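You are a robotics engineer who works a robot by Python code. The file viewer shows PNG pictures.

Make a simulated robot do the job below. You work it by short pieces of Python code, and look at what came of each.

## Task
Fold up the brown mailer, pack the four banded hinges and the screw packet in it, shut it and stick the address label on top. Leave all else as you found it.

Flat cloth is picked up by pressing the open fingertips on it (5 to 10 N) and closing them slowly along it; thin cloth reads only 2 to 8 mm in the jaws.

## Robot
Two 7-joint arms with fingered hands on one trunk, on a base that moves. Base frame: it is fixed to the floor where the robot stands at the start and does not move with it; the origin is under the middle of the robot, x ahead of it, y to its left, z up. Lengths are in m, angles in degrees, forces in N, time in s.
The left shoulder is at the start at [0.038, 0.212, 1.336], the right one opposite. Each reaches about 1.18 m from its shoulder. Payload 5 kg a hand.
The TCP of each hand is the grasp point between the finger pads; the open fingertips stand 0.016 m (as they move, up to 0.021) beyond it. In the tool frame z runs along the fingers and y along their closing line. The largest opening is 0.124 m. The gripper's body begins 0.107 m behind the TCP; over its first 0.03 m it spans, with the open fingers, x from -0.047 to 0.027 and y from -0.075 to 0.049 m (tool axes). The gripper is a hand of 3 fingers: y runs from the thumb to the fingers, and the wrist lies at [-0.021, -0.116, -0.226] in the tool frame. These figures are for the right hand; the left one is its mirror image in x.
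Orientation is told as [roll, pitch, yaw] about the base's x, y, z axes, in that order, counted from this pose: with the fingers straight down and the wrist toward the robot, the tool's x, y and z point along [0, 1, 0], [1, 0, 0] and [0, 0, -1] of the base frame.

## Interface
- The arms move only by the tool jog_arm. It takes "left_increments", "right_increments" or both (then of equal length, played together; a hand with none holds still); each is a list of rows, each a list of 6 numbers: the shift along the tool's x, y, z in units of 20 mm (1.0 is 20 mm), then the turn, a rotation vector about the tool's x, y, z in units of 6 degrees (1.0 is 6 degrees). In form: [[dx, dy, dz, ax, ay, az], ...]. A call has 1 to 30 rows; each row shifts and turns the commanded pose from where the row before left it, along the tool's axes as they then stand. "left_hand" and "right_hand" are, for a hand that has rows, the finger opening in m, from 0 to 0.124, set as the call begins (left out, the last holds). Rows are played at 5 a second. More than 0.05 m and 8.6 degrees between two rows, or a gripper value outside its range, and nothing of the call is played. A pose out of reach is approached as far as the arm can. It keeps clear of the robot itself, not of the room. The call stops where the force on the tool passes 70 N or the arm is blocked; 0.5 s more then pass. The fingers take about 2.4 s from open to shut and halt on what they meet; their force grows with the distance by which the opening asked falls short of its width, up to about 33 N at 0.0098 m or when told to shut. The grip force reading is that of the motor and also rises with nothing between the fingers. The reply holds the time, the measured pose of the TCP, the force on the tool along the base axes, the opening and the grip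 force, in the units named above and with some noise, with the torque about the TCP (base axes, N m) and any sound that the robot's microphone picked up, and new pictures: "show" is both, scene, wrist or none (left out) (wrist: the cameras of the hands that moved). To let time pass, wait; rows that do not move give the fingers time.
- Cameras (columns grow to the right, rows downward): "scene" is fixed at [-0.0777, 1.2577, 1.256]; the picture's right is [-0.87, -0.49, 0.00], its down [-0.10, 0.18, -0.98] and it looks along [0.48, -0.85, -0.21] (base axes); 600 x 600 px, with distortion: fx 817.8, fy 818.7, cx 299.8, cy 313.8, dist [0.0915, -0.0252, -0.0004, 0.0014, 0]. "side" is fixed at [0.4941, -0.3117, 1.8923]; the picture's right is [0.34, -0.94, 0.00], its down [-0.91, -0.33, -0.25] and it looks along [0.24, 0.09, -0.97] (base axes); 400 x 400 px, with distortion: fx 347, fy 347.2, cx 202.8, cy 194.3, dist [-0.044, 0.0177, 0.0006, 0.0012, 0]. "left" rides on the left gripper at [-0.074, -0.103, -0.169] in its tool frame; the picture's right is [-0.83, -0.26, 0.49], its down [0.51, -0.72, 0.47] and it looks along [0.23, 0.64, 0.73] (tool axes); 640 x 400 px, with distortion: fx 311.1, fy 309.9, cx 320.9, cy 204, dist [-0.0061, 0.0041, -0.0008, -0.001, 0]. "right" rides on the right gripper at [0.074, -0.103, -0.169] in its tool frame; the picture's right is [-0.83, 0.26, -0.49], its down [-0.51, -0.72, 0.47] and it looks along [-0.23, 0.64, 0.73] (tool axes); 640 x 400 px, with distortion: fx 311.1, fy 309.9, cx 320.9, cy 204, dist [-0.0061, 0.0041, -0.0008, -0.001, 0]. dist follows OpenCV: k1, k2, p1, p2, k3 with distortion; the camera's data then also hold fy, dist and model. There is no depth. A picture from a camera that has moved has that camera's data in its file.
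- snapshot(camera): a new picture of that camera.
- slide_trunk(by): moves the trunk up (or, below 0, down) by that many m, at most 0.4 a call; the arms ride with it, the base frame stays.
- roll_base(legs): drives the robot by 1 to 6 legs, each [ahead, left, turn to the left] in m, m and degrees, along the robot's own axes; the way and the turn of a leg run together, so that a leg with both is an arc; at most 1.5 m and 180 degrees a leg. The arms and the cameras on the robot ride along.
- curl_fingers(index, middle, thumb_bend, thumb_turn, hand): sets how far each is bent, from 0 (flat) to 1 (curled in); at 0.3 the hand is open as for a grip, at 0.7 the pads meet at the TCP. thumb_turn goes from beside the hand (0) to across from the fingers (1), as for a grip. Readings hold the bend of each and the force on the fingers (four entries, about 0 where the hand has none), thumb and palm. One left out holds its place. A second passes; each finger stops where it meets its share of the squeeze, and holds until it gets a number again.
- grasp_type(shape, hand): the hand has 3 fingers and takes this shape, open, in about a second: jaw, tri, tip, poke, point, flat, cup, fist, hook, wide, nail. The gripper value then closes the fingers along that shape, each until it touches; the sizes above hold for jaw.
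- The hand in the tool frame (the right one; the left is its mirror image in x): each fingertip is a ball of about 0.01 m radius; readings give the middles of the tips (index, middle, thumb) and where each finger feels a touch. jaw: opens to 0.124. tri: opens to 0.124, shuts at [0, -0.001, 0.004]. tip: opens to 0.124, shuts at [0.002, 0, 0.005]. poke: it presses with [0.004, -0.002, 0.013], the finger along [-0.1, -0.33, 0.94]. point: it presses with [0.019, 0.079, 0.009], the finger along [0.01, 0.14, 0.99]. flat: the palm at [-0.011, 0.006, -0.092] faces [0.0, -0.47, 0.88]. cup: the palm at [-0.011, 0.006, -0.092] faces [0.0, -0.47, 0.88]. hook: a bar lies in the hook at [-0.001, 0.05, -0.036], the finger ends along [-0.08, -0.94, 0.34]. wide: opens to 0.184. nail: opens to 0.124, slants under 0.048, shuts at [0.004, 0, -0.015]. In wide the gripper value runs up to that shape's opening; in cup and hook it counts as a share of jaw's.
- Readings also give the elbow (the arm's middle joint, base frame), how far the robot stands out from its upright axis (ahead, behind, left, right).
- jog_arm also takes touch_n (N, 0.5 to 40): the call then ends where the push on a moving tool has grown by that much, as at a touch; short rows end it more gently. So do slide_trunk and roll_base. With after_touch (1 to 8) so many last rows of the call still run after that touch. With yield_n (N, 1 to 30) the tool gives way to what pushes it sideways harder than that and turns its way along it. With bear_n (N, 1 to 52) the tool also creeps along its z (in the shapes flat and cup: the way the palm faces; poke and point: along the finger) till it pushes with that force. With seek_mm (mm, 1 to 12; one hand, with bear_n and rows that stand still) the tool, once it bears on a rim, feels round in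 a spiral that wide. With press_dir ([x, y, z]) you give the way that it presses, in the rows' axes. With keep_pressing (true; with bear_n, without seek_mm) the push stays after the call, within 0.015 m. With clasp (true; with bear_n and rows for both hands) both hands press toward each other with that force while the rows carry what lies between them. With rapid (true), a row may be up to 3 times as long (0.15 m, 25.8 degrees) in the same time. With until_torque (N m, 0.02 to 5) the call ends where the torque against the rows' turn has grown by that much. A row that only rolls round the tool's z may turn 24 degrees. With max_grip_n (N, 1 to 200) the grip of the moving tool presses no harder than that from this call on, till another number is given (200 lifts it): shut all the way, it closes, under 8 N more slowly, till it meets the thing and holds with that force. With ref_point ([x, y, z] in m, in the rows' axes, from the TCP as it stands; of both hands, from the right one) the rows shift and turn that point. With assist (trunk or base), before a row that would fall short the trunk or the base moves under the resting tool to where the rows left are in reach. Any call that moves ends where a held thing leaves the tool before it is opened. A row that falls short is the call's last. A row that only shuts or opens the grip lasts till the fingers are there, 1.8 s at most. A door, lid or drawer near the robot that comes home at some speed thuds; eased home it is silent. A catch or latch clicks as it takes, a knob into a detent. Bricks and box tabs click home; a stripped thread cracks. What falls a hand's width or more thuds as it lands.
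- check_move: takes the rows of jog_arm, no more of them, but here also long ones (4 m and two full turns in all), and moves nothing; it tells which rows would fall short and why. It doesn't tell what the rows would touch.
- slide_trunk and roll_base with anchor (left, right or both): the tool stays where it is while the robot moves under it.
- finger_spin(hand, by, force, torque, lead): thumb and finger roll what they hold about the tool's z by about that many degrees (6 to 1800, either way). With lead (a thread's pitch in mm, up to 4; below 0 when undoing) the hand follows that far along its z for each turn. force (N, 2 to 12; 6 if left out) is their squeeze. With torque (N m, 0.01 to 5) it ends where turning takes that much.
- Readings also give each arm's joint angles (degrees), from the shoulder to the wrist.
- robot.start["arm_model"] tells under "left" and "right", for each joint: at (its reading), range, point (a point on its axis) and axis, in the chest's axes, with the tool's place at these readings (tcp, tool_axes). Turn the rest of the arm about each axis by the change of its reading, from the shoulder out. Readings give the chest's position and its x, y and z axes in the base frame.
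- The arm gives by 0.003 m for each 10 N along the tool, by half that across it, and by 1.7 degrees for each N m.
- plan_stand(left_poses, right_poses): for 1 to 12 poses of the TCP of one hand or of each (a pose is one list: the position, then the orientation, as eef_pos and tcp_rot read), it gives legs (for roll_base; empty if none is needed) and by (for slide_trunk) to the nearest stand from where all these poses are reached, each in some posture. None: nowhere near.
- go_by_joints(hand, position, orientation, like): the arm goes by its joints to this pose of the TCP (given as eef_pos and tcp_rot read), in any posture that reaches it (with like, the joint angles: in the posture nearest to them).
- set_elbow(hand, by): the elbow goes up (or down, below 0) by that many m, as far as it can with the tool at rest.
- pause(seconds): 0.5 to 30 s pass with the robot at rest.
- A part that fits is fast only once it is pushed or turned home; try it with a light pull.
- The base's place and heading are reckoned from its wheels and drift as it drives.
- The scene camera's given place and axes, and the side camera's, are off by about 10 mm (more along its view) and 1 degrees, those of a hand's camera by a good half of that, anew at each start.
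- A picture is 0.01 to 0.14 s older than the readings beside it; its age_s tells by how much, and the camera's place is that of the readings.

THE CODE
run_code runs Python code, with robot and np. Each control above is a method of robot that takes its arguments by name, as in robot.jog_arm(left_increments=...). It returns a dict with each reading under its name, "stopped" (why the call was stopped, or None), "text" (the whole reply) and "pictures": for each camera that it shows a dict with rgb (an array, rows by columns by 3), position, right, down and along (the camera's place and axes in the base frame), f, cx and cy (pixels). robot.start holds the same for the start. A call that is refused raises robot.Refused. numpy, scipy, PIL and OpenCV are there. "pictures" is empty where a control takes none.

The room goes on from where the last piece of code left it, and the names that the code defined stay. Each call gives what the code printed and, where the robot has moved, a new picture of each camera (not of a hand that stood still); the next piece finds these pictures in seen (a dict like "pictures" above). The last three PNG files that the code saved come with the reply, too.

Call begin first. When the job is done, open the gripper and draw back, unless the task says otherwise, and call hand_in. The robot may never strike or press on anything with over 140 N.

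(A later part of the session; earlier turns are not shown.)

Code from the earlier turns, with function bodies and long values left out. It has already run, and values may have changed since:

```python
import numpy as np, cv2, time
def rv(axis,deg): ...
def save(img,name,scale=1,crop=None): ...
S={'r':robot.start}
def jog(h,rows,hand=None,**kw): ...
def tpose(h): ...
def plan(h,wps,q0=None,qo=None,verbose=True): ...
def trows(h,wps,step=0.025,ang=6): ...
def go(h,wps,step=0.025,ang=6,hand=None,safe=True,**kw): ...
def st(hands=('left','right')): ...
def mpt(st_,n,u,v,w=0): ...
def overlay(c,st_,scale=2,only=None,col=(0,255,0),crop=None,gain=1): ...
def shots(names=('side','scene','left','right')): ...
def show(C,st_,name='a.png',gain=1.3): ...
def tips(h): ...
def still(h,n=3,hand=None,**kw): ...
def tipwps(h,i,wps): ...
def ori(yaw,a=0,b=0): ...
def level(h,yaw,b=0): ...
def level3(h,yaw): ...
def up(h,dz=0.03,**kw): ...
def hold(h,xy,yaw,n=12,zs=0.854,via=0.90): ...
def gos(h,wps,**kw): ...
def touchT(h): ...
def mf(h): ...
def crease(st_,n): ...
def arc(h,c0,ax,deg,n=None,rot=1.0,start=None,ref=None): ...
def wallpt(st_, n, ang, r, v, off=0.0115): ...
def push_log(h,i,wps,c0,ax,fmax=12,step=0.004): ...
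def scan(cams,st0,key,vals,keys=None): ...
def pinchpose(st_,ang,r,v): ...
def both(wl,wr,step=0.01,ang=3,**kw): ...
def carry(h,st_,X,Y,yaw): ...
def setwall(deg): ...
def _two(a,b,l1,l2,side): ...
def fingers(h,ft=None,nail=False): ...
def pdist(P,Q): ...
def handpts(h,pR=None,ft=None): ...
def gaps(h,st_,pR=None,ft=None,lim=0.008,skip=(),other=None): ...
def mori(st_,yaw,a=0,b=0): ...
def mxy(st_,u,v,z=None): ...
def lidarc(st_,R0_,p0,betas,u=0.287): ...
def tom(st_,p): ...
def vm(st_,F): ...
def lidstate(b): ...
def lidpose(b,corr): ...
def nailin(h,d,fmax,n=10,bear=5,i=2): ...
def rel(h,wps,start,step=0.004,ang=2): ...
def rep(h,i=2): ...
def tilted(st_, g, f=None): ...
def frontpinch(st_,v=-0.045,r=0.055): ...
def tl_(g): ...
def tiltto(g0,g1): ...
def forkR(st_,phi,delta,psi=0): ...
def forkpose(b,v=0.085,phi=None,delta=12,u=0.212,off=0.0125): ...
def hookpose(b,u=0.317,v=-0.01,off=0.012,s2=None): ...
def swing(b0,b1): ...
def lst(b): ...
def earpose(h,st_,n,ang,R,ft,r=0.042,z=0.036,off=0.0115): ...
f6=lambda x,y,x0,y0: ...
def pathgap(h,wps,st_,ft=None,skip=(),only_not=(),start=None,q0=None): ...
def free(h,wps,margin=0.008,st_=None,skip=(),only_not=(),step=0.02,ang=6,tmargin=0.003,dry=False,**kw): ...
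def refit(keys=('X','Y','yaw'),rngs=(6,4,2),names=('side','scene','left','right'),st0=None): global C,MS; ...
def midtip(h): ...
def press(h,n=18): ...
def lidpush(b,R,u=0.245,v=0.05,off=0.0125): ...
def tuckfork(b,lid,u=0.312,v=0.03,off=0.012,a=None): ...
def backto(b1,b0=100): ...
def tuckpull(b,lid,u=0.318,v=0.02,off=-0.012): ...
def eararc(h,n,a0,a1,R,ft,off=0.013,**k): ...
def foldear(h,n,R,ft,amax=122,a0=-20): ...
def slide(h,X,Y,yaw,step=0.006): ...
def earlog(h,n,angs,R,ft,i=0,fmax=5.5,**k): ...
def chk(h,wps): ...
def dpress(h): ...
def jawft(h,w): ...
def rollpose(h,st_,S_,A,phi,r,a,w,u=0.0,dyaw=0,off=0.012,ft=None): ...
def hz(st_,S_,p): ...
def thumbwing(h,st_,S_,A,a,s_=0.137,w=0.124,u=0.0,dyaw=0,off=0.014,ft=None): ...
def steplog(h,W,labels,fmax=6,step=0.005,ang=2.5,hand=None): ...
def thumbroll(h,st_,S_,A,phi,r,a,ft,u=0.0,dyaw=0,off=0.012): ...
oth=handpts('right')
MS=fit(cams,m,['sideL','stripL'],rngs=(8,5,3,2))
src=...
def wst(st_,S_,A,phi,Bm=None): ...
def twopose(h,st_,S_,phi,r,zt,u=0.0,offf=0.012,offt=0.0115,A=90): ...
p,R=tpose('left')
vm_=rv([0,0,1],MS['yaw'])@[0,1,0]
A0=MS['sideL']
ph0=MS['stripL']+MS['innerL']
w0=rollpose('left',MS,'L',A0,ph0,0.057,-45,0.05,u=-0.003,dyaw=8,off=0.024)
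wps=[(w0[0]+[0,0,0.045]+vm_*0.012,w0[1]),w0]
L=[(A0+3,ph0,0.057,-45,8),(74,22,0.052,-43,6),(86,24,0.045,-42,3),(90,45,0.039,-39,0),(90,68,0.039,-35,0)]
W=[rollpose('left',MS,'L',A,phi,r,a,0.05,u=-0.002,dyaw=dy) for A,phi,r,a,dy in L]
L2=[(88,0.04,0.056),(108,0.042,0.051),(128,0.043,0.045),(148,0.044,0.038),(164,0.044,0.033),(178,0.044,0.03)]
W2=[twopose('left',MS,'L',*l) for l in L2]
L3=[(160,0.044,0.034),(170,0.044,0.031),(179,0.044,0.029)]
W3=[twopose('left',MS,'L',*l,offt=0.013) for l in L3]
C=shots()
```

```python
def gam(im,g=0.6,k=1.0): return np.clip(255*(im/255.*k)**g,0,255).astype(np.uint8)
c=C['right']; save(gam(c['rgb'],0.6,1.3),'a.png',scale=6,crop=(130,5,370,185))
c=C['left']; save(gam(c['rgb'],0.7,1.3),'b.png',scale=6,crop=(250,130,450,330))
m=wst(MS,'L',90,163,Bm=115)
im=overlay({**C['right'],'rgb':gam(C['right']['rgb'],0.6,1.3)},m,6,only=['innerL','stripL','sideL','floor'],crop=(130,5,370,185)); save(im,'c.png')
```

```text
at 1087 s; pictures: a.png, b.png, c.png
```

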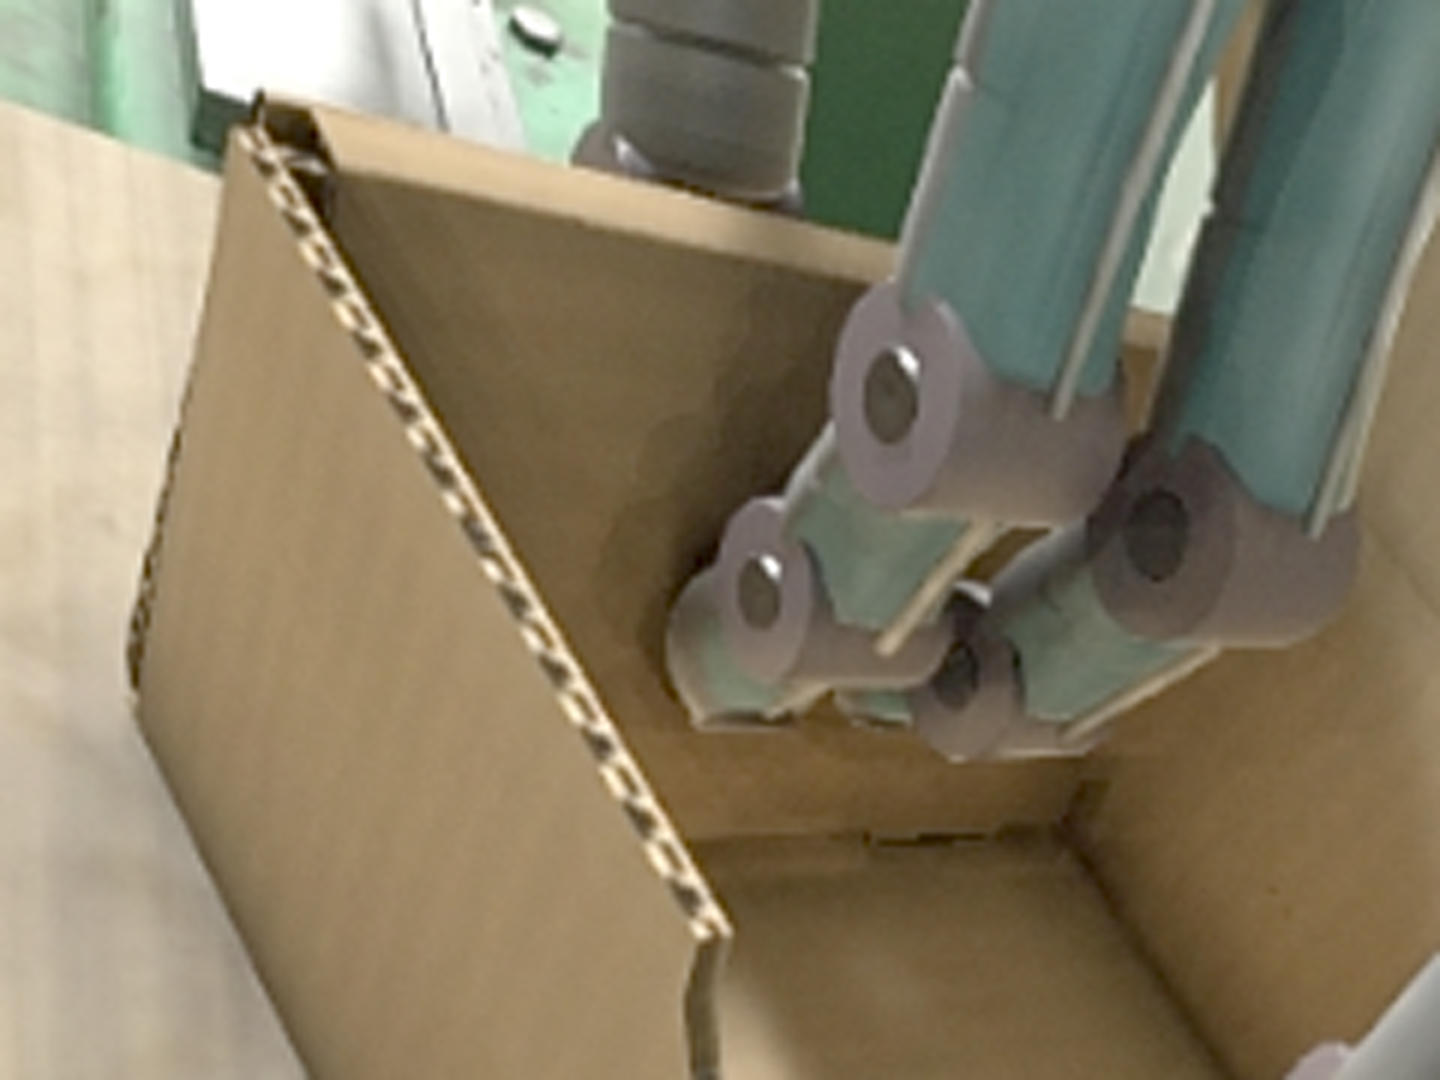

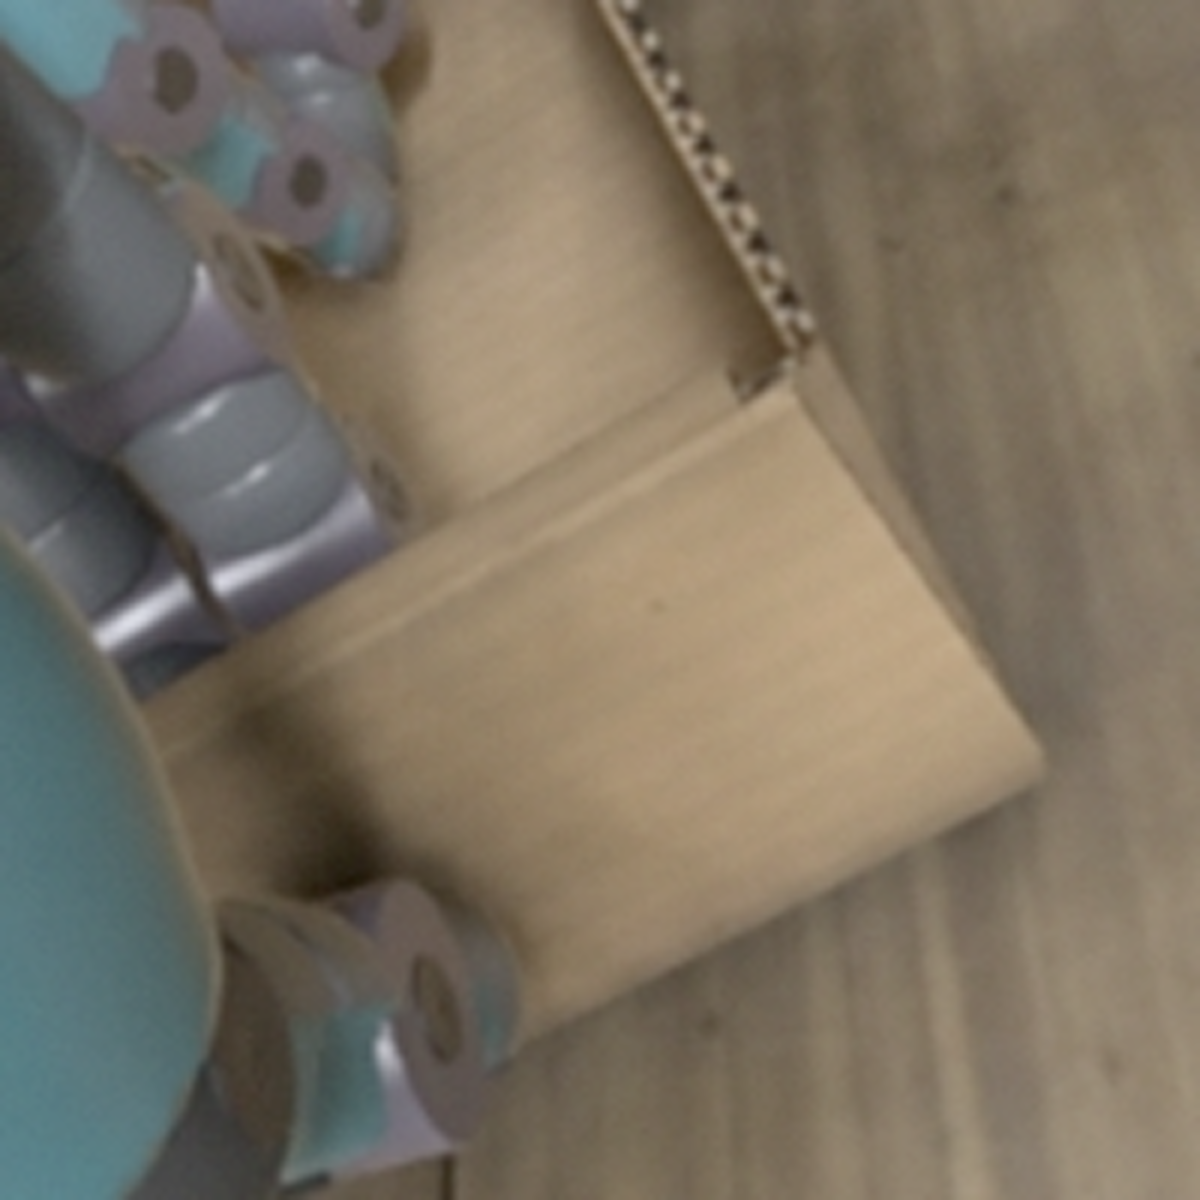

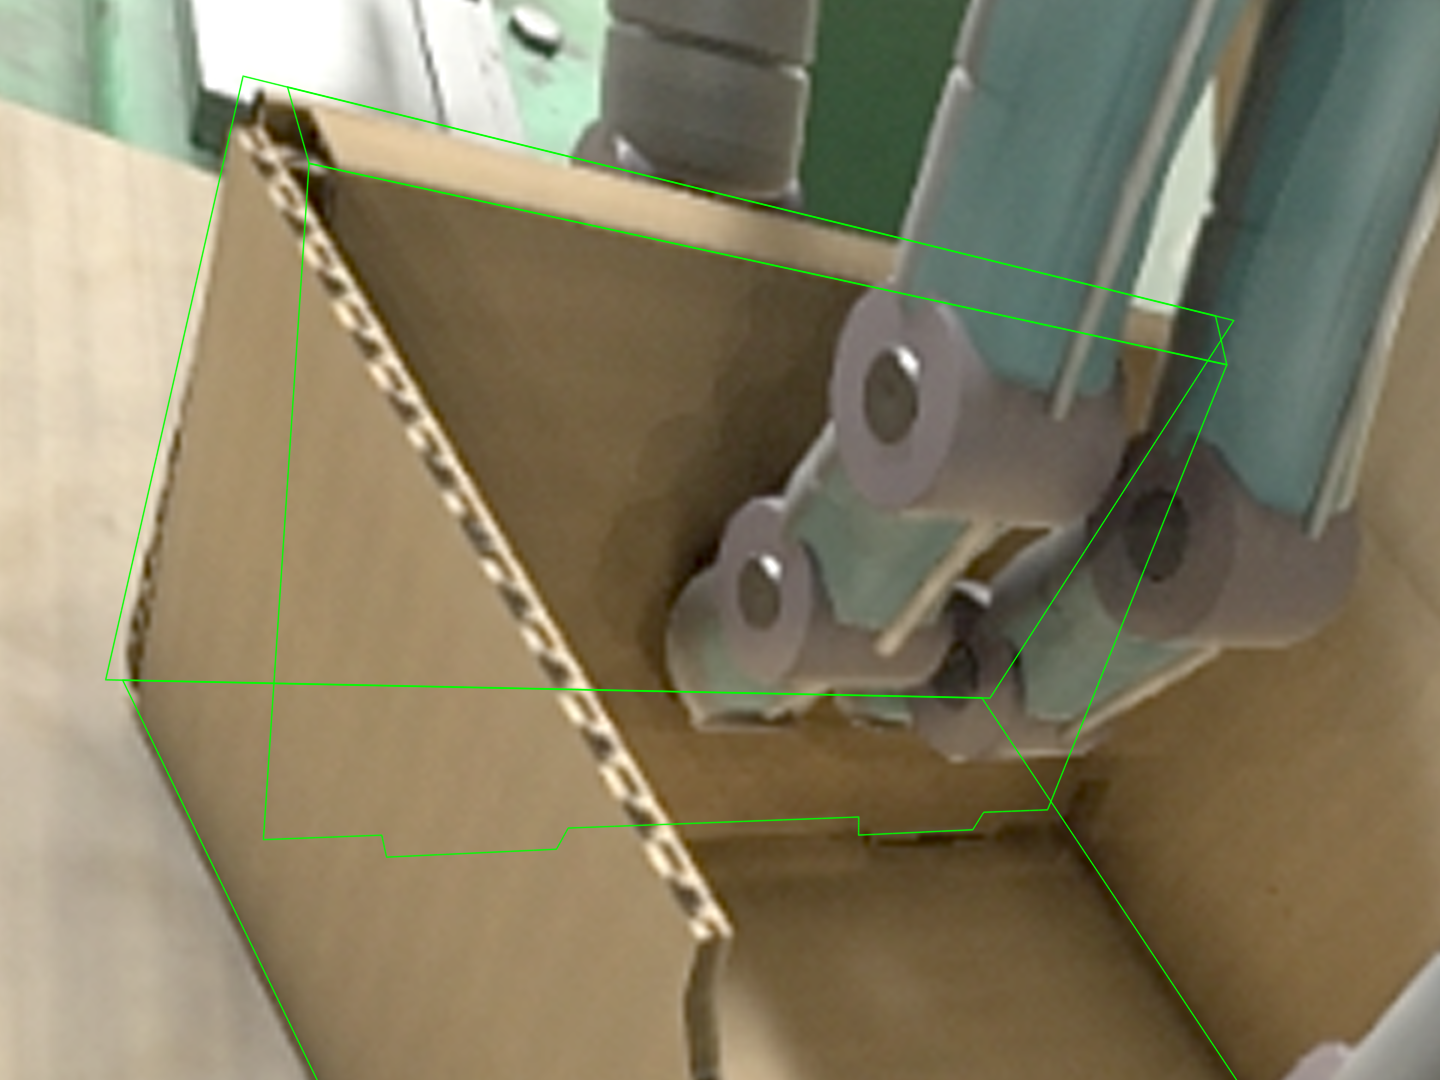

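```python
def snd(r): return {k:r[k] for k in r if any(s in k for s in ('sound','heard','micro','click'))}
def mini(h,dz=0,da=0,dh=0,hand=None,n=3,**kw):
    p,R=tpose(h); s=1 if h=='left' else -1; inw=rv([0,0,1],MS['yaw'])@[0,-s,0]; c=p+R@midtip(h); R2=R@rv([1,0,0],da)
    r=jog(h,trows(h,[(c+[0,0,dz]+inw*dh-R2@midtip(h),R2)],0.0015,1.5)+[[0]*6]*n,hand,**kw); S_='L' if h=='left' else 'R'
    print('F',vm(MS,mf(h)),r[h+'_finger forces'],'w',r[h+'_grip_width'],[None if t is None else hz(MS,S_,t)[1:].tolist() for t in touchT(h)],r['stopped'] or '',snd(r)); return r
mini('left',dz=0.003)
mini('left',dz=0.001,da=-4)
mini('left',da=-4)
C=shots(('right',)); save(gam(C['right']['rgb'],0.6,1.3),'a.png',scale=5,crop=(130,5,370,185))
```

```text
F [ 2.  -5.7  7.1] [20.3, 9.1, 0.0, 0.0, 22.4, 0.1] w 0.0205 [[0.0208, 0.0343], [0.0203, 0.0338], [-0.0017, 0.0338]]  {}
F [ 1.2 -3.8  5.3] [17.3, 8.8, 0.0, 0.0, 22.0, 0.0] w 0.0205 [[0.0195, 0.0352], [0.0187, 0.0362], [-0.0016, 0.0334]]  {}
F [ 2.2 -1.3  5. ] [15.6, 7.6, 0.1, 0.1, 21.6, 0.0] w 0.0203 [[0.0146, 0.0366], [0.0145, 0.0376], [-0.003, 0.0339]]  {}
at 1090 s; pictures: scene, left, side, a.png
```

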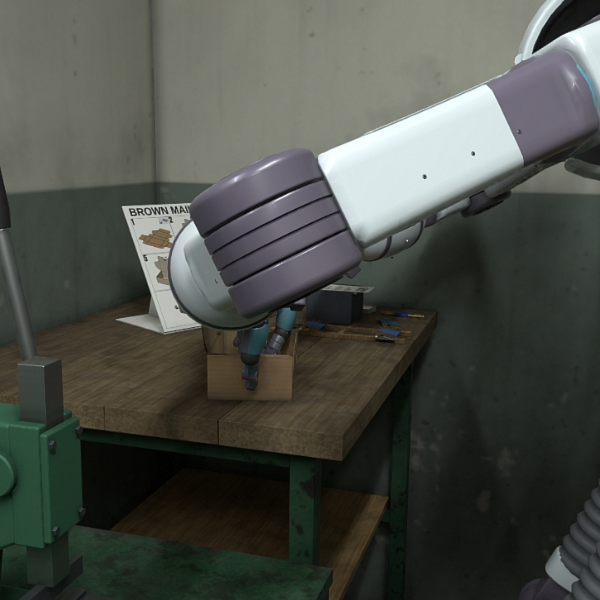

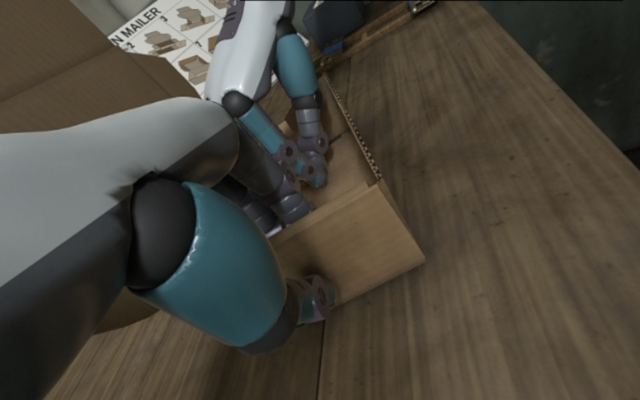

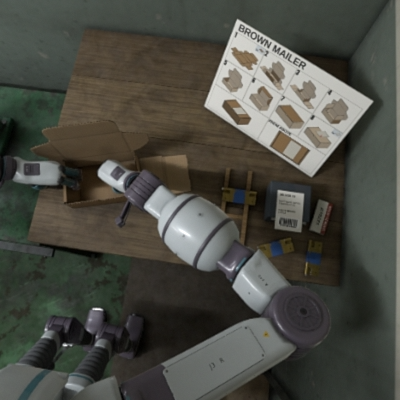

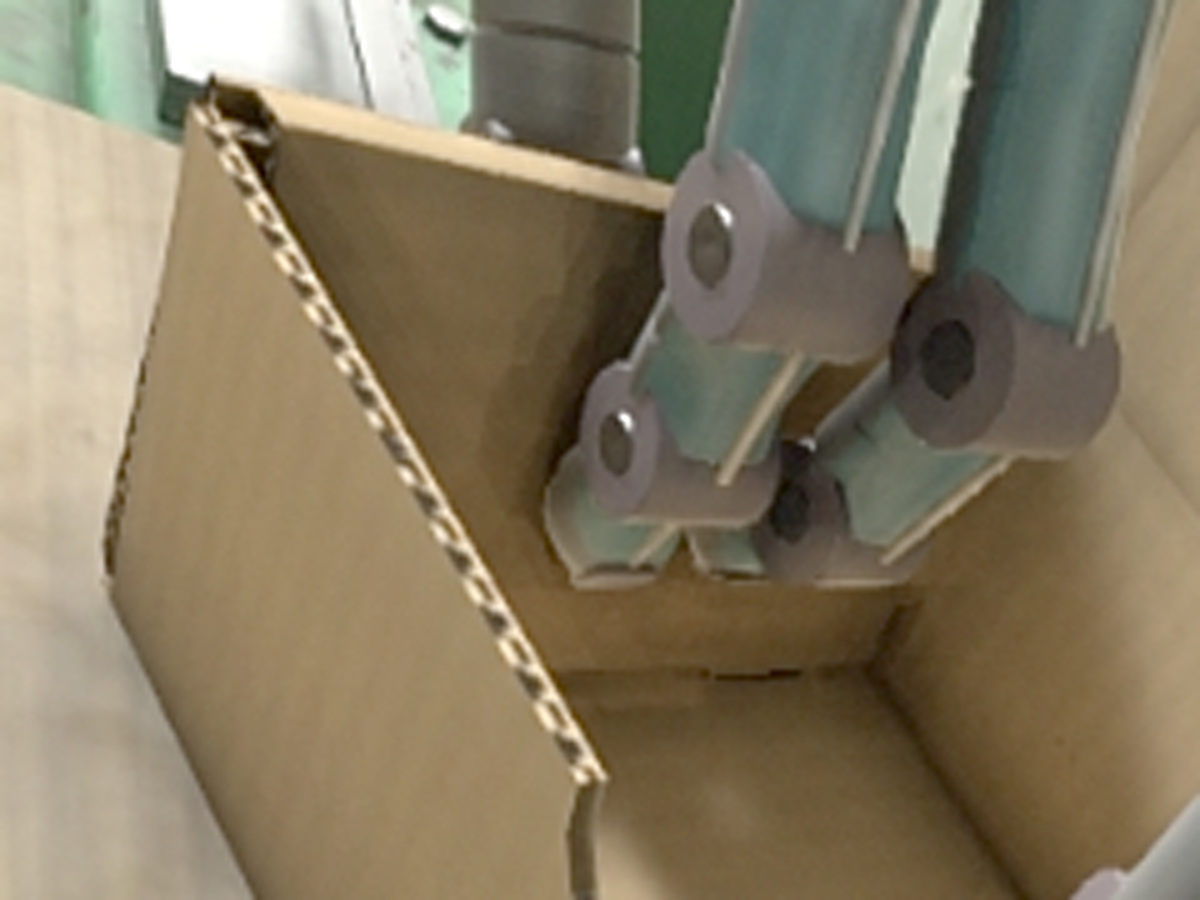

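```python
mini('left',dz=0.001,hand=0.003,n=5)
mini('left',dz=0.001,da=-3,dh=-0.001)
mini('left',da=-3,dh=-0.001)
print(S['r']['left_fingertips'],hz(MS,'L',tips('left')[0]),hz(MS,'L',tips('left')[2]))
C=shots(('right',)); save(gam(C['right']['rgb'],0.6,1.3),'a.png',scale=5,crop=(130,5,370,185))
```

```text
F [-0.5  4.6  2.4] [15.1, 6.7, 0.0, 0.1, 26.3, 0.0] w 0.0133 [[0.0082, 0.0371], [0.0072, 0.0384], [-0.0018, 0.0337]]  {}
F [-0.5  3.2  0.5] [15.3, 8.4, 0.1, 0.0, 26.1, 0.1] w 0.0134 [[0.0072, 0.0363], [0.0078, 0.0384], [-0.0017, 0.0318]]  {}
F [-2.2  2.4  2.1] [16.3, 9.9, 0.0, 0.0, 28.2, 0.1] w 0.0134 [[0.0087, 0.0365], [0.009, 0.0368], [-0.0005, 0.0306]]  {}
[[-0.0073, 0.013, 0.0042], [0.0144, 0.0145, 0.0019], [0.0008, -0.0112, 0.0009]] [-0.007   0.0157  0.0355] [ 0.001  -0.0082  0.0305]
at 1095 s; pictures: scene, left, side, a.png
```

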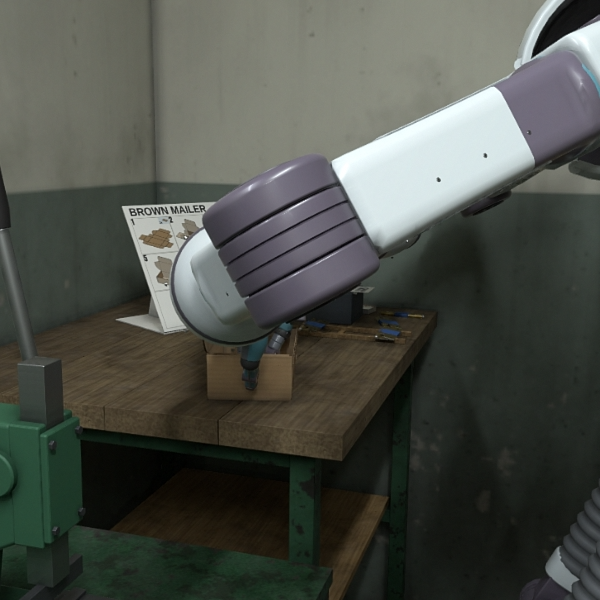

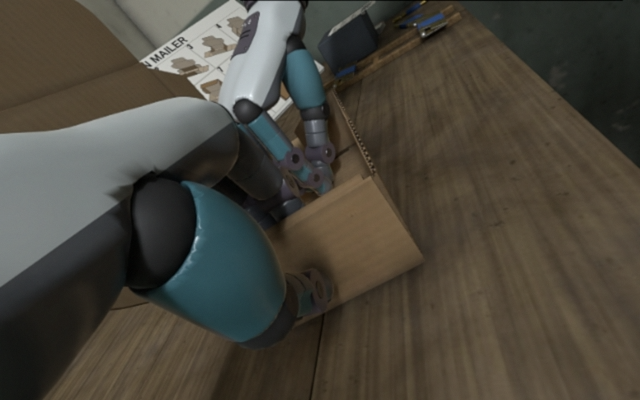

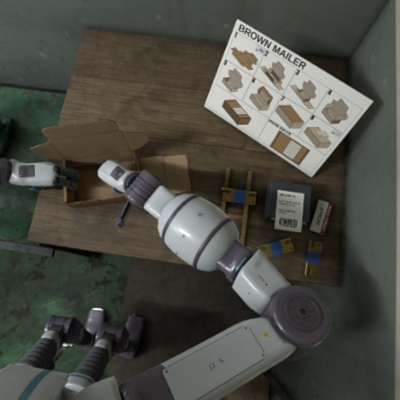

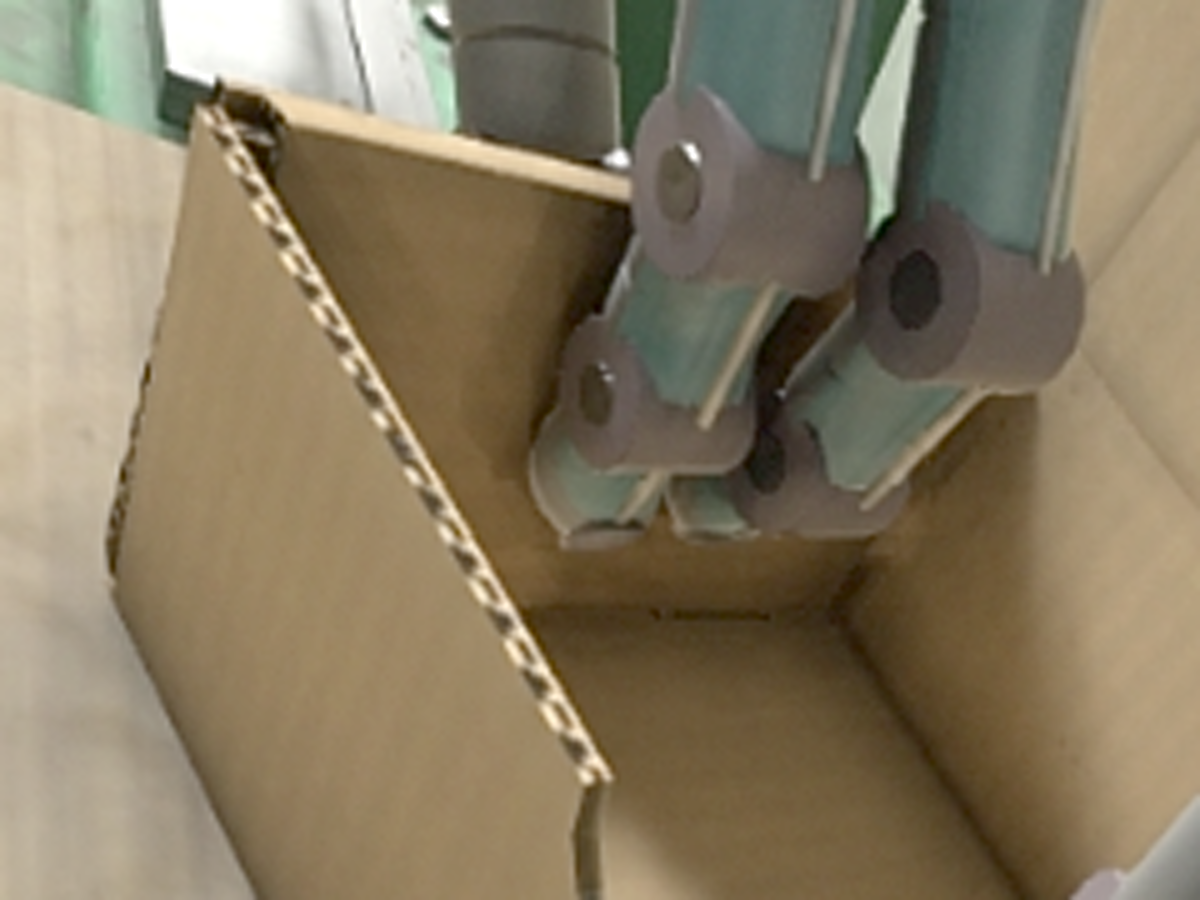

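```python
LOG=[]
def upd(r):
    S['r']={**S['r'],**r}; S['last']=r; LOG.append(r['text'])
    for ln in r['text'].split('\n'):
        if any(s in ln.lower() for s in ('click','thud','crack','sound','heard','tear','snap')): print('>>>',ln)
    return r
print(S['last']['text'][1400:])
mini('left',da=4)
mini('left',da=4,dz=-0.001)
C=shots(('right',)); save(gam(C['right']['rgb'],0.6,1.3),'b.png',scale=5,crop=(130,5,370,185))
mini('left',hand=0.012,n=4); mini('left',hand=0.02,n=4); mini('left',hand=0.035,n=5)
C=shots(('right',)); save(gam(C['right']['rgb'],0.6,1.3),'a.png',scale=5,crop=(130,5,370,185))
```

```text
t: [0.625, 0.26, 0.661, 0.687]
chest position: [0.1164, 0.033, 1.3414]
chest axes: [[0.9392, 0.2037, -0.2764], [-0.212, 0.9773, 0.0], [0.2701, 0.0586, 0.961]]
stops so far: 3, the hardest at 76 N
F [-1.7 -0.1  0. ] [14.4, 11.2, 0.1, 0.0, 25.0, 0.0] w 0.0135 [[0.009, 0.0354], [0.0086, 0.0376], [-0.0009, 0.031]]  {}
F [-3.3 -0.4  2.6] [14.8, 11.2, 0.0, 0.0, 25.8, 0.1] w 0.014 [[0.0083, 0.0355], [0.0077, 0.0379], [-0.0013, 0.0327]]  {}
>>> heard: click, click
F [-2.5 -0.   2.6] [2.6, 2.2, 0.0, 0.0, 4.8, 0.0] w 0.0147 [[0.0075, 0.0345], [0.0068, 0.0372], [-0.0022, 0.0304]]  {'heard': 'click, click'}
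F [-0.4 -0.1  0.9] [0.0, 0.0, 0.0, 0.1, 0.1, 0.1] w 0.0188 [None, None, None]  {}
F [-0.  -0.1  0.2] [0.0, 0.0, 0.0, 0.1, 0.1, 0.0] w 0.0329 [None, None, None]  {}
at 1103 s; pictures: scene, left, side, b.png, a.png
```

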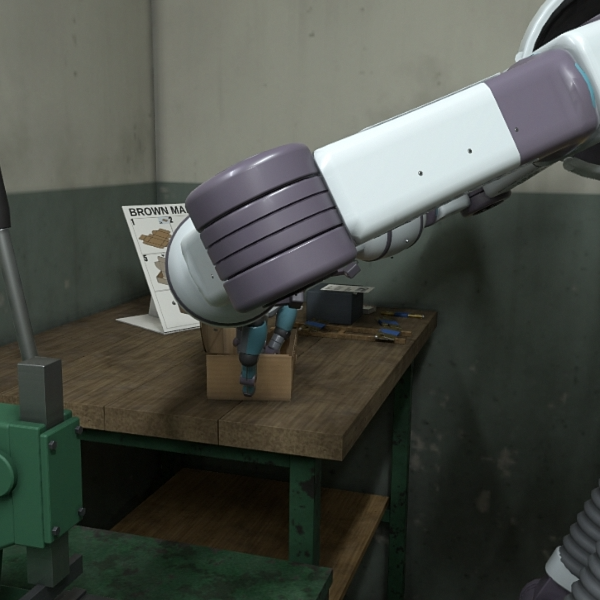

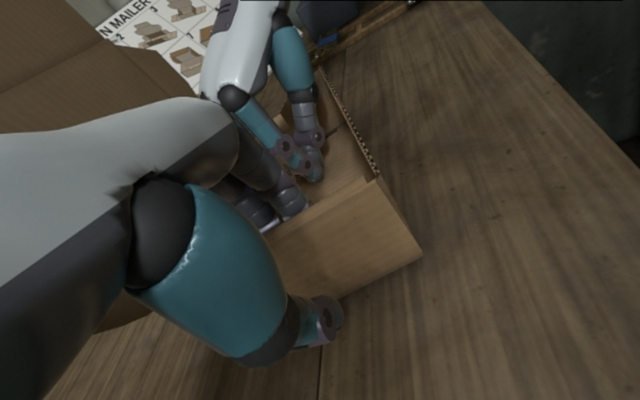

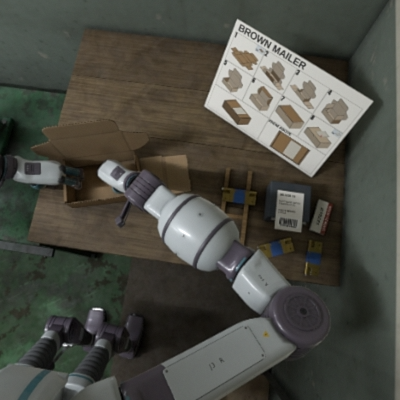

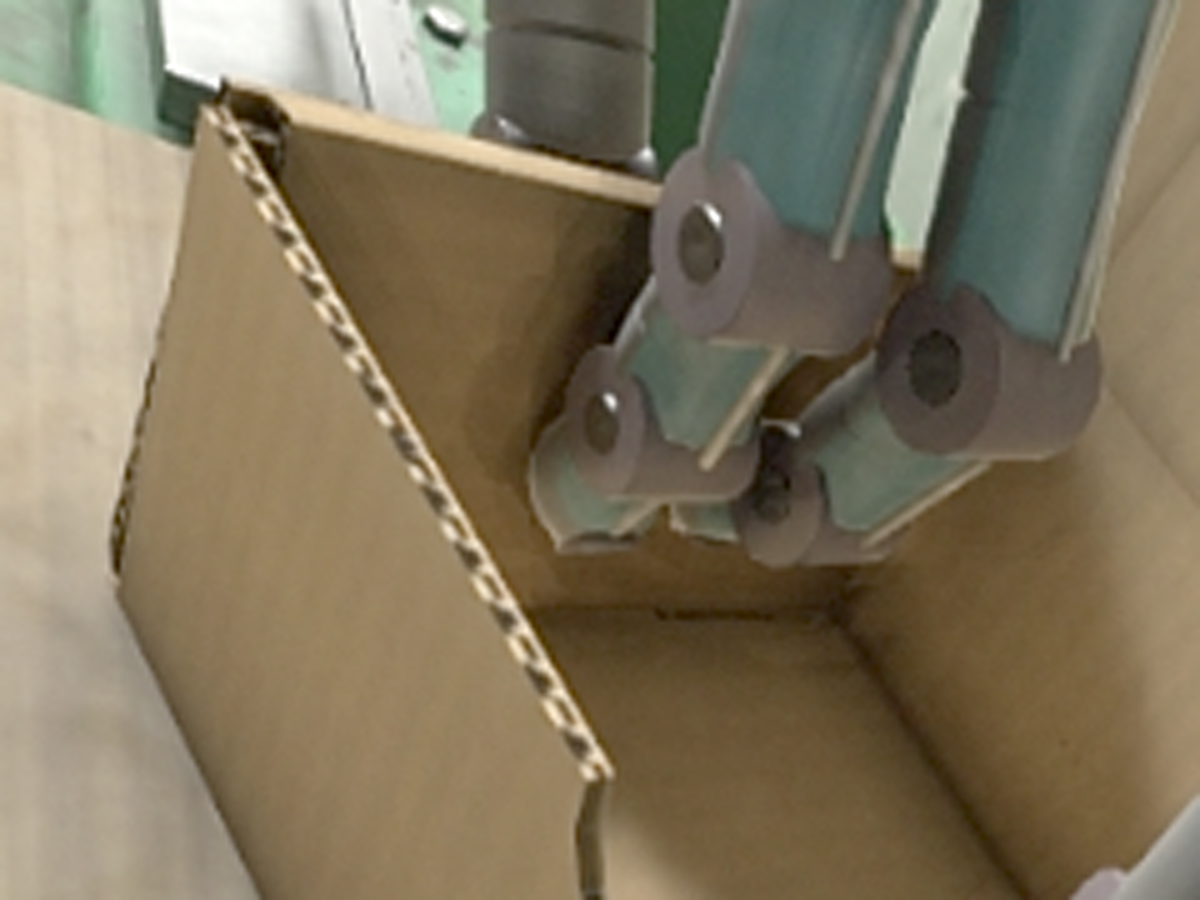

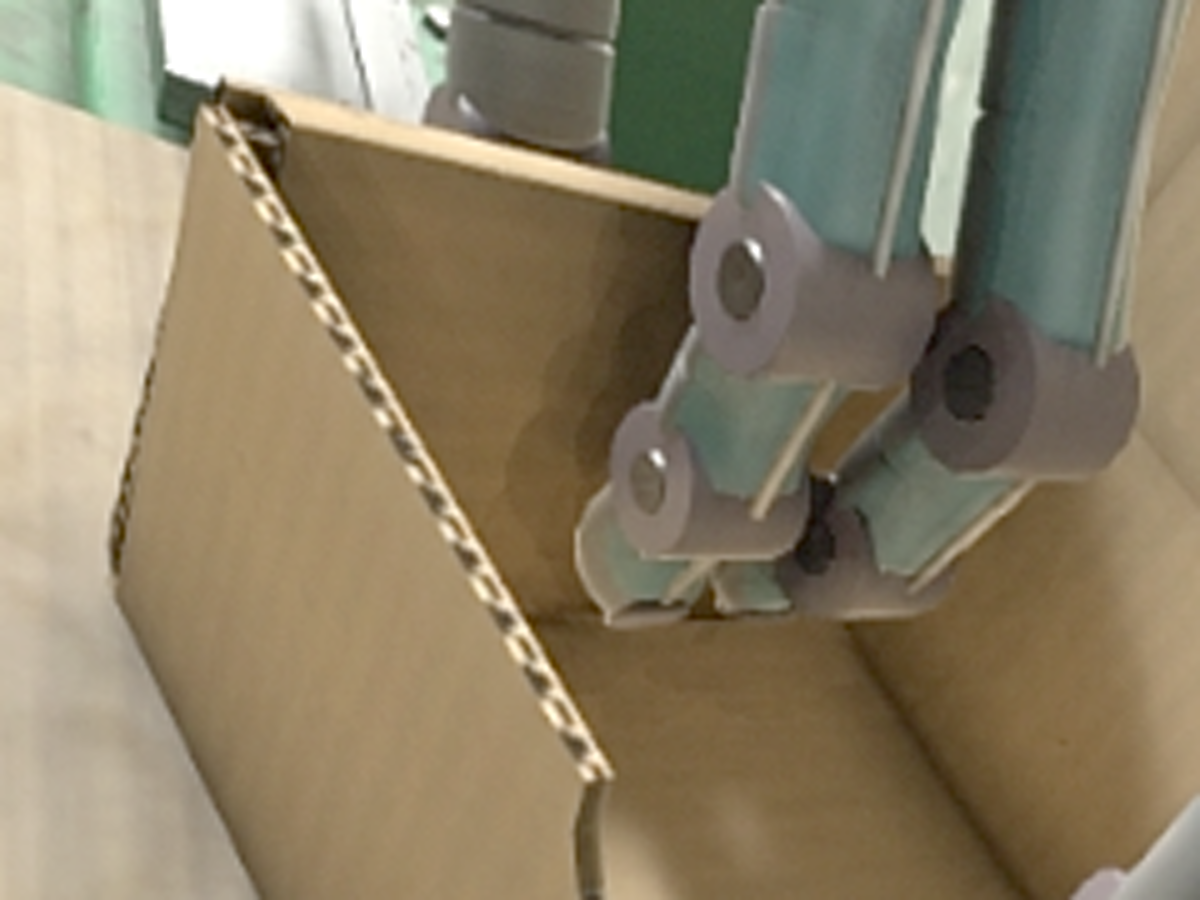

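```python
MS=wst(MS,'L',90,180)
p,R=tpose('left'); vm_=rv([0,0,1],MS['yaw'])@[0,1,0]
R2=mori(MS,-88,-6)
go('left',[(p+[0,0,0.02],R2),(p+[0,0,0.085],R2)],step=0.008,ang=3)
free('left',[(np.array([0.60,0.14,1.0]),ori(-45,-10))])
up('right',0.12); free('right',[(np.array([0.62,-0.30,1.02]),ori(55,-10))])
refit(('X','Y','yaw','front','back','lid','fearR','bearR'),(6,4,3,2)); show(C,MS); st()
qn=S['r']['right_joint angles']
for (X,Y,yw,dy) in [(0.675,-0.01,-12,14),(0.69,-0.01,-5,14),(0.70,-0.01,-12,0),(0.70,-0.01,0,14)]:
    M1={**MS,'X':X,'Y':Y,'yaw':yw}; print('---',X,Y,yw); ft=jawft('right',0.11)
    W=[thumbwing('right',M1,'R',A,a,s_=s_,dyaw=dy,off=o,ft=ft,u=-0.035) for A,a,o,s_ in [(0,-45,-0.04,0.2),(0,-45,-0.0095,0.18),(0,-45,-0.0095,0.138),(20,-45,0.018,0.138),(45,-40,0.014,0.138)]]
    q=plan('right',W[:3])['q']; q=plan('right',W[3:],q0=q)['q']
    W=[thumbroll('right',M1,'R',A,phi,r,a,jawft('right',w_),dyaw=d_,u=-0.008) for A,phi,r,a,w_,d_ in [(62,20,0.058,-32,0.07,12),(88,22,0.056,-30,0.04,10),(90,62,0.055,-30,0.04,10),(48,12,0.056,-34,0.04,10)]]
    W+=[rollpose('right',M1,'R',A,phi,r,a,0.05,u=-0.002,dyaw=d_) for A,phi,r,a,d_ in [(57,21,0.07,-45,8),(86,24,0.045,-42,3),(90,68,0.039,-35,0)]]+[twopose('right',M1,'R',*l)[0] for l in L2]
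    plan('right',W,q0=q)
```

```text
fit {'X': 0.6768, 'Y': -0.0673, 'yaw': 15.9, 'front': 86.4, 'back': 89.7, 'lid': -2.2, 'fearR': 91.0, 'bearR': 88.4} n [460, 398, 385, 371] med 0.50
t=1113.3 stop=None
  L p=[0.6025 0.1372 0.9992] rpy=[ -0.4  -9.8 -45.1] F=[0.1 0.7 0. ] w=0.0331 g=0.1 ff=[0.0, 0.0, 0.0, 0.0, 0.0, 0.0] el=[0.32 0.66 1.25] q=[78, 70, -81, 139, 47, -44, 34]
  R p=[ 0.6197 -0.2989  1.019 ] rpy=[  0.3 -10.3  54.7] F=[-0.3 -0.5 -0.9] w=0.0001 g=9.8 ff=[0.0, 0.0, 0.0, 0.0, 0.0, 0.0] el=[ 0.19 -0.68  1.32] q=[73, 88, -72, 126, 101, -34, -28]
--- 0.675 -0.01 -12
plan right: err 0.0001 room 0.001 ('elbow', 'rack') other 0.359 ('palm', 'palm') jmarg 3(j5) q=[10, 65, -23, 114, 153, -31, -105] elbow=[ 0.15 -0.63  1.12]
plan right: err 0.0001 room 0.029 ('elbow', 'rack') other 0.305 ('palm', 'palm') jmarg 11(j5) q=[25, 74, -35, 124, 145, -21, -88] elbow=[ 0.2  -0.66  1.19]
plan right: err 0.0001 room 0.052 ('upper', 'rack') other 0.169 ('palm', 'palm') jmarg 4(j5) q=[73, 58, -80, 115, 88, -42, -32] elbow=[ 0.38 -0.59  1.19]
--- 0.69 -0.01 -5
plan right: err 0.0001 room 0.046 ('wrist', 'disp') other 0.368 ('palm', 'palm') jmarg 1(j5) q=[28, 66, -39, 106, 156, -40, -106] elbow=[ 0.21 -0.63  1.13]
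plan right: err 0.0001 room 0.057 ('upper', 'rack') other 0.314 ('palm', 'palm') jmarg 7(j5) q=[40, 71, -46, 115, 147, -32, -89] elbow=[ 0.24 -0.65  1.18]
plan right: err 0.0001 room 0.063 ('upper', 'rack') other 0.177 ('palm', 'palm') jmarg 8(j5) q=[74, 55, -79, 108, 97, -47, -45] elbow=[ 0.4  -0.58  1.18]
--- 0.7 -0.01 -12
plan right: err 0.0001 room 0.048 ('wrist', 'parts') other 0.359 ('palm', 'palm') jmarg 1(j5) q=[33, 67, -45, 105, 157, -45, -107] elbow=[ 0.23 -0.64  1.14]
plan right: err 0.0001 room 0.060 ('upper', 'rack') other 0.305 ('palm', 'palm') jmarg 7(j5) q=[43, 70, -49, 115, 148, -38, -91] elbow=[ 0.25 -0.65  1.18]
plan right: err 0.0001 room 0.057 ('upper', 'rack') other 0.175 ('palm', 'palm') jmarg 4(j5) q=[79, 57, -86, 111, 92, -40, -34] elbow=[ 0.4  -0.59  1.2 ]
--- 0.7 -0.01 0
plan right: err 0.0001 room 0.038 ('wrist', 'disp') other 0.375 ('palm', 'palm') jmarg 4(j5) q=[39, 64, -48, 99, 157, -47, -105] elbow=[ 0.26 -0.63  1.13]
plan right: err 0.0001 room 0.066 ('upper', 'rack') other 0.321 ('palm', 'palm') jmarg 7(j5) q=[49, 68, -52, 109, 148, -39, -90] elbow=[ 0.27 -0.64  1.17]
plan right: err 0.0001 room 0.071 ('upper', 'rack') other 0.183 ('palm', 'palm') jmarg 9(j5) q=[77, 53, -80, 104, 103, -50, -54] elbow=[ 0.42 -0.57  1.19]
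at 1113 s; pictures: scene, right, left, side, a.png
```

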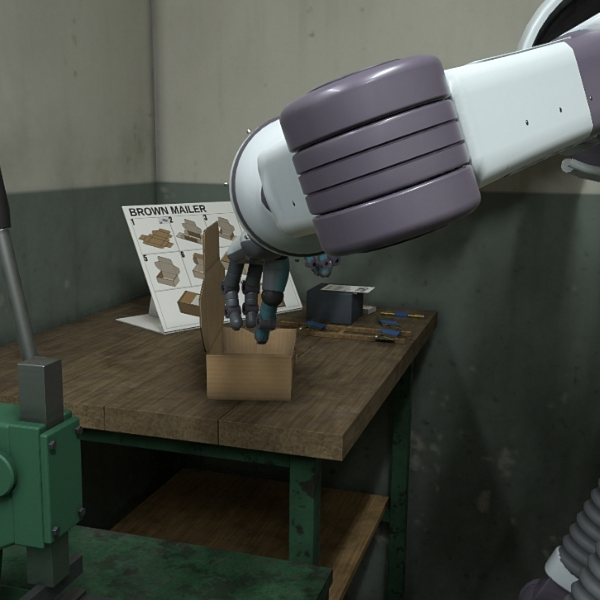

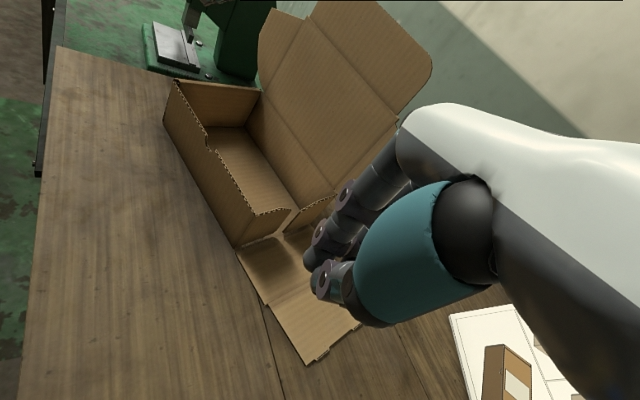

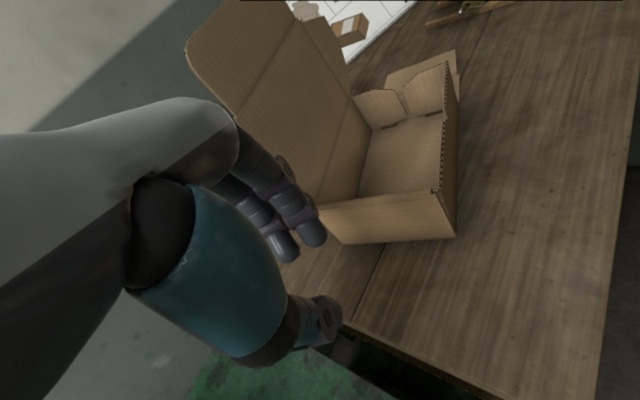

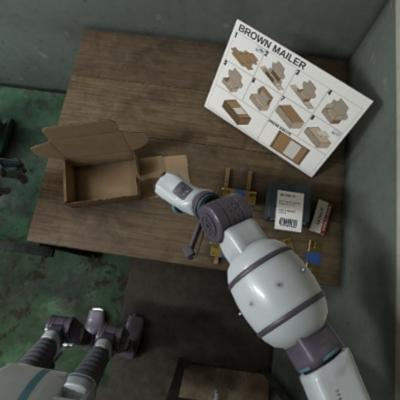

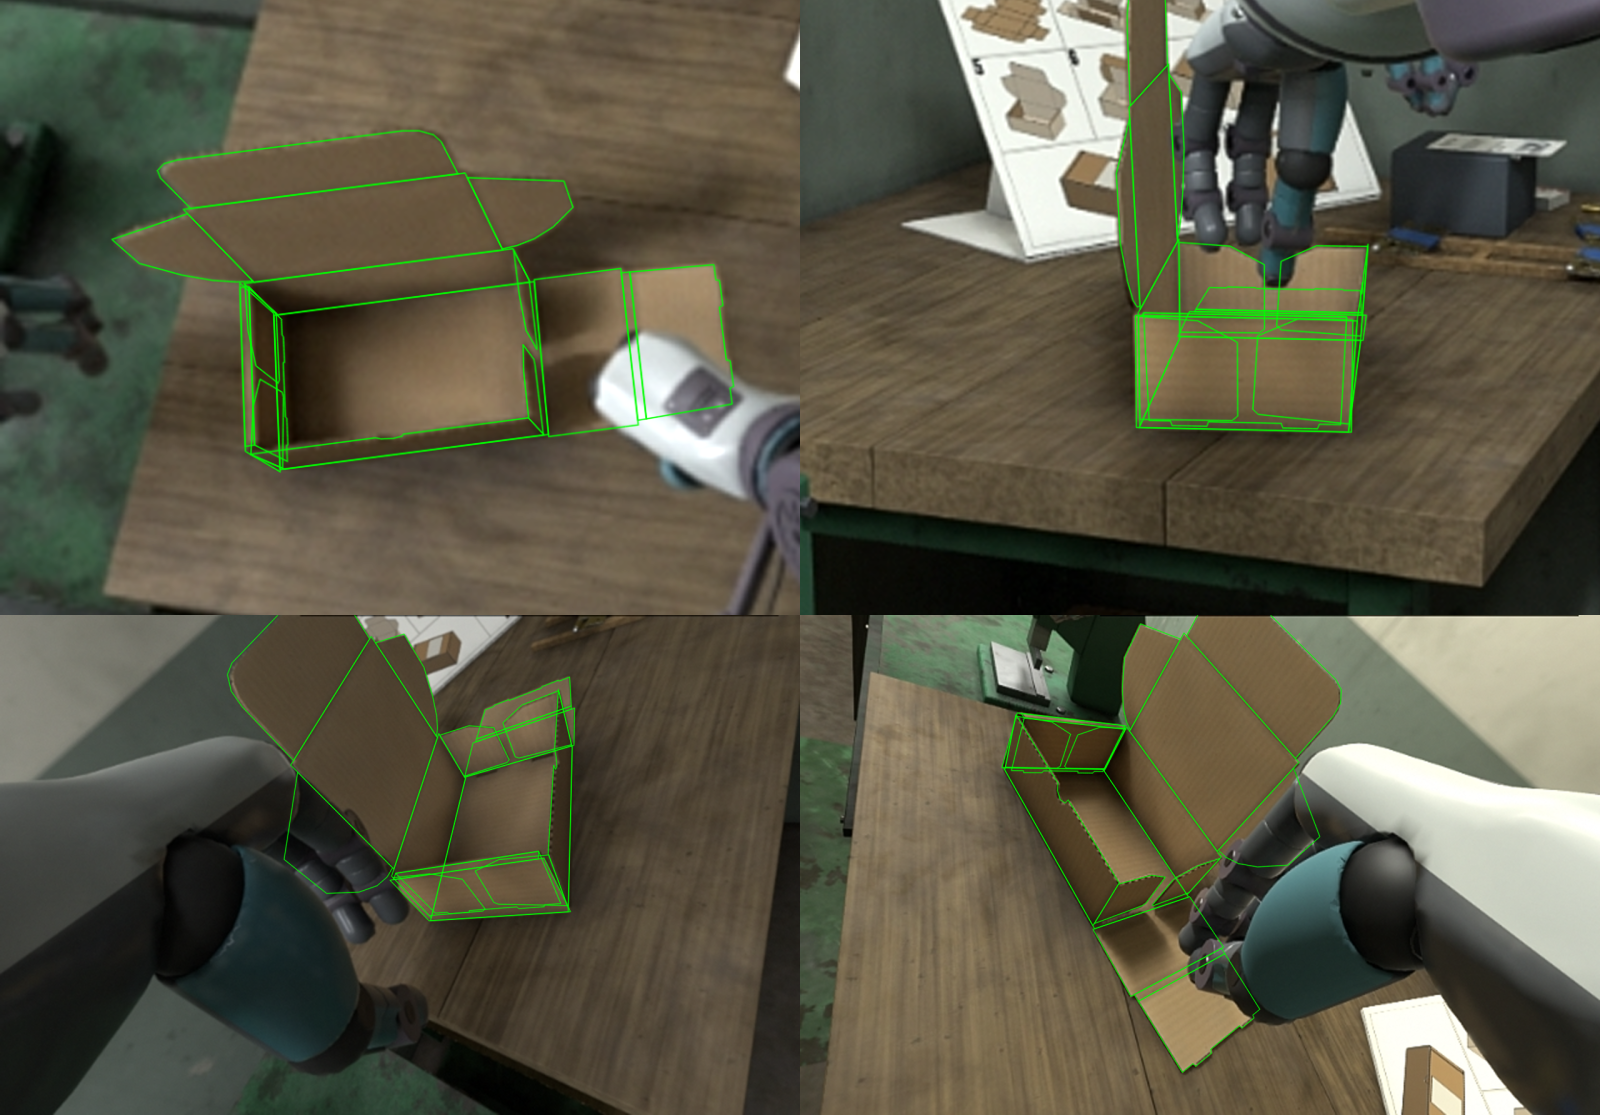

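```python
still('left',3,0.04)
pL,RL=frontpinch(MS,0.025,0.048); RL=RL@rv([0,1,0],-20)
wps=[(np.array([0.605,0.04,1.0]),mori(MS,-25,-5,-10)),(pL+[0,0,0.08],RL),(pL,RL)]
free('left',wps,dry=True); print(gaps('left',MS,(pL,RL),lim=0.02))
free('left',wps,margin=0.008)
still('left',8,0.0,max_grip_n=30); st(('left',))
refit(('X','Y','yaw','front','back'),(6,4,3,2))
plan('left',[carry('left',MS,0.70,-0.01,-7)])
slide('left',0.70,-0.01,-7); show(C,MS); st(('left',))
```

```text
gaps card (0.0173, 'thbtip', 'front', 2) hand (0.1797, 'cam', 'palm', 2) room (0.0305, 'midtip', 'table', 2)
plan left: err 0.0000 room 0.104 ('elbow', 'press') other 0.185 ('cam', 'palm') jmarg 2(j4) q=[61, 31, -82, 131, 5, -95, 108] elbow=[0.45 0.43 1.03]
{'front': ('idxtip', 19)}
t=1122.7 stop=None
  L p=[ 0.6016 -0.0637  0.9014] rpy=[-20.2  -3.6  15.7] F=[0.  0.3 0.1] w=0.0000 g=29.5 ff=[18.1, 8.8, 0.0, 0.0, 26.9, 0.1] el=[0.44 0.44 1.03] q=[60, 31, -82, 131, 4, -95, 108]
  extra: {'left_touch': [[-0.0059, 0.0001, 0.0038], [0.0142, 0.0003, 0.0044], [0.0015, -0.0026, 0.0029]]}
fit {'X': 0.6725, 'Y': -0.0683, 'yaw': 15.7, 'front': 86.6, 'back': 89.1} n [377, 246, 209, 343] med 0.49
plan left: err 0.0000 room 0.115 ('palm', 'table') other 0.223 ('cam', 'palm') jmarg 12(j4) q=[67, 50, -82, 130, 20, -61, 88] elbow=[0.4  0.56 1.13]
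scan yaw best -11.5 [273, 394, 383, 283, 203, 129, 74, 28, 0]
fit {'X': 0.6996, 'Y': -0.0136, 'yaw': -10.5, 'front': 88.8, 'back': 89.3} n [424, 224, 207, 410] med 0.53
t=1127.0 stop=None
  L p=[0.6382 0.022  0.9031] rpy=[-20.2  -3.7  -6.7] F=[ 0.  -0.2 -0. ] w=0.0005 g=29.9 ff=[18.8, 8.8, 0.0, 0.1, 27.6, 0.1] el=[0.4  0.56 1.12] q=[66, 50, -81, 130, 20, -62, 88]
  extra: {'left_touch': [[-0.005, -0.0002, 0.0028], [0.0147, 0.0009, 0.0035], [0.0022, -0.0031, 0.0028]]}
at 1127 s; pictures: scene, left, side, a.png
```

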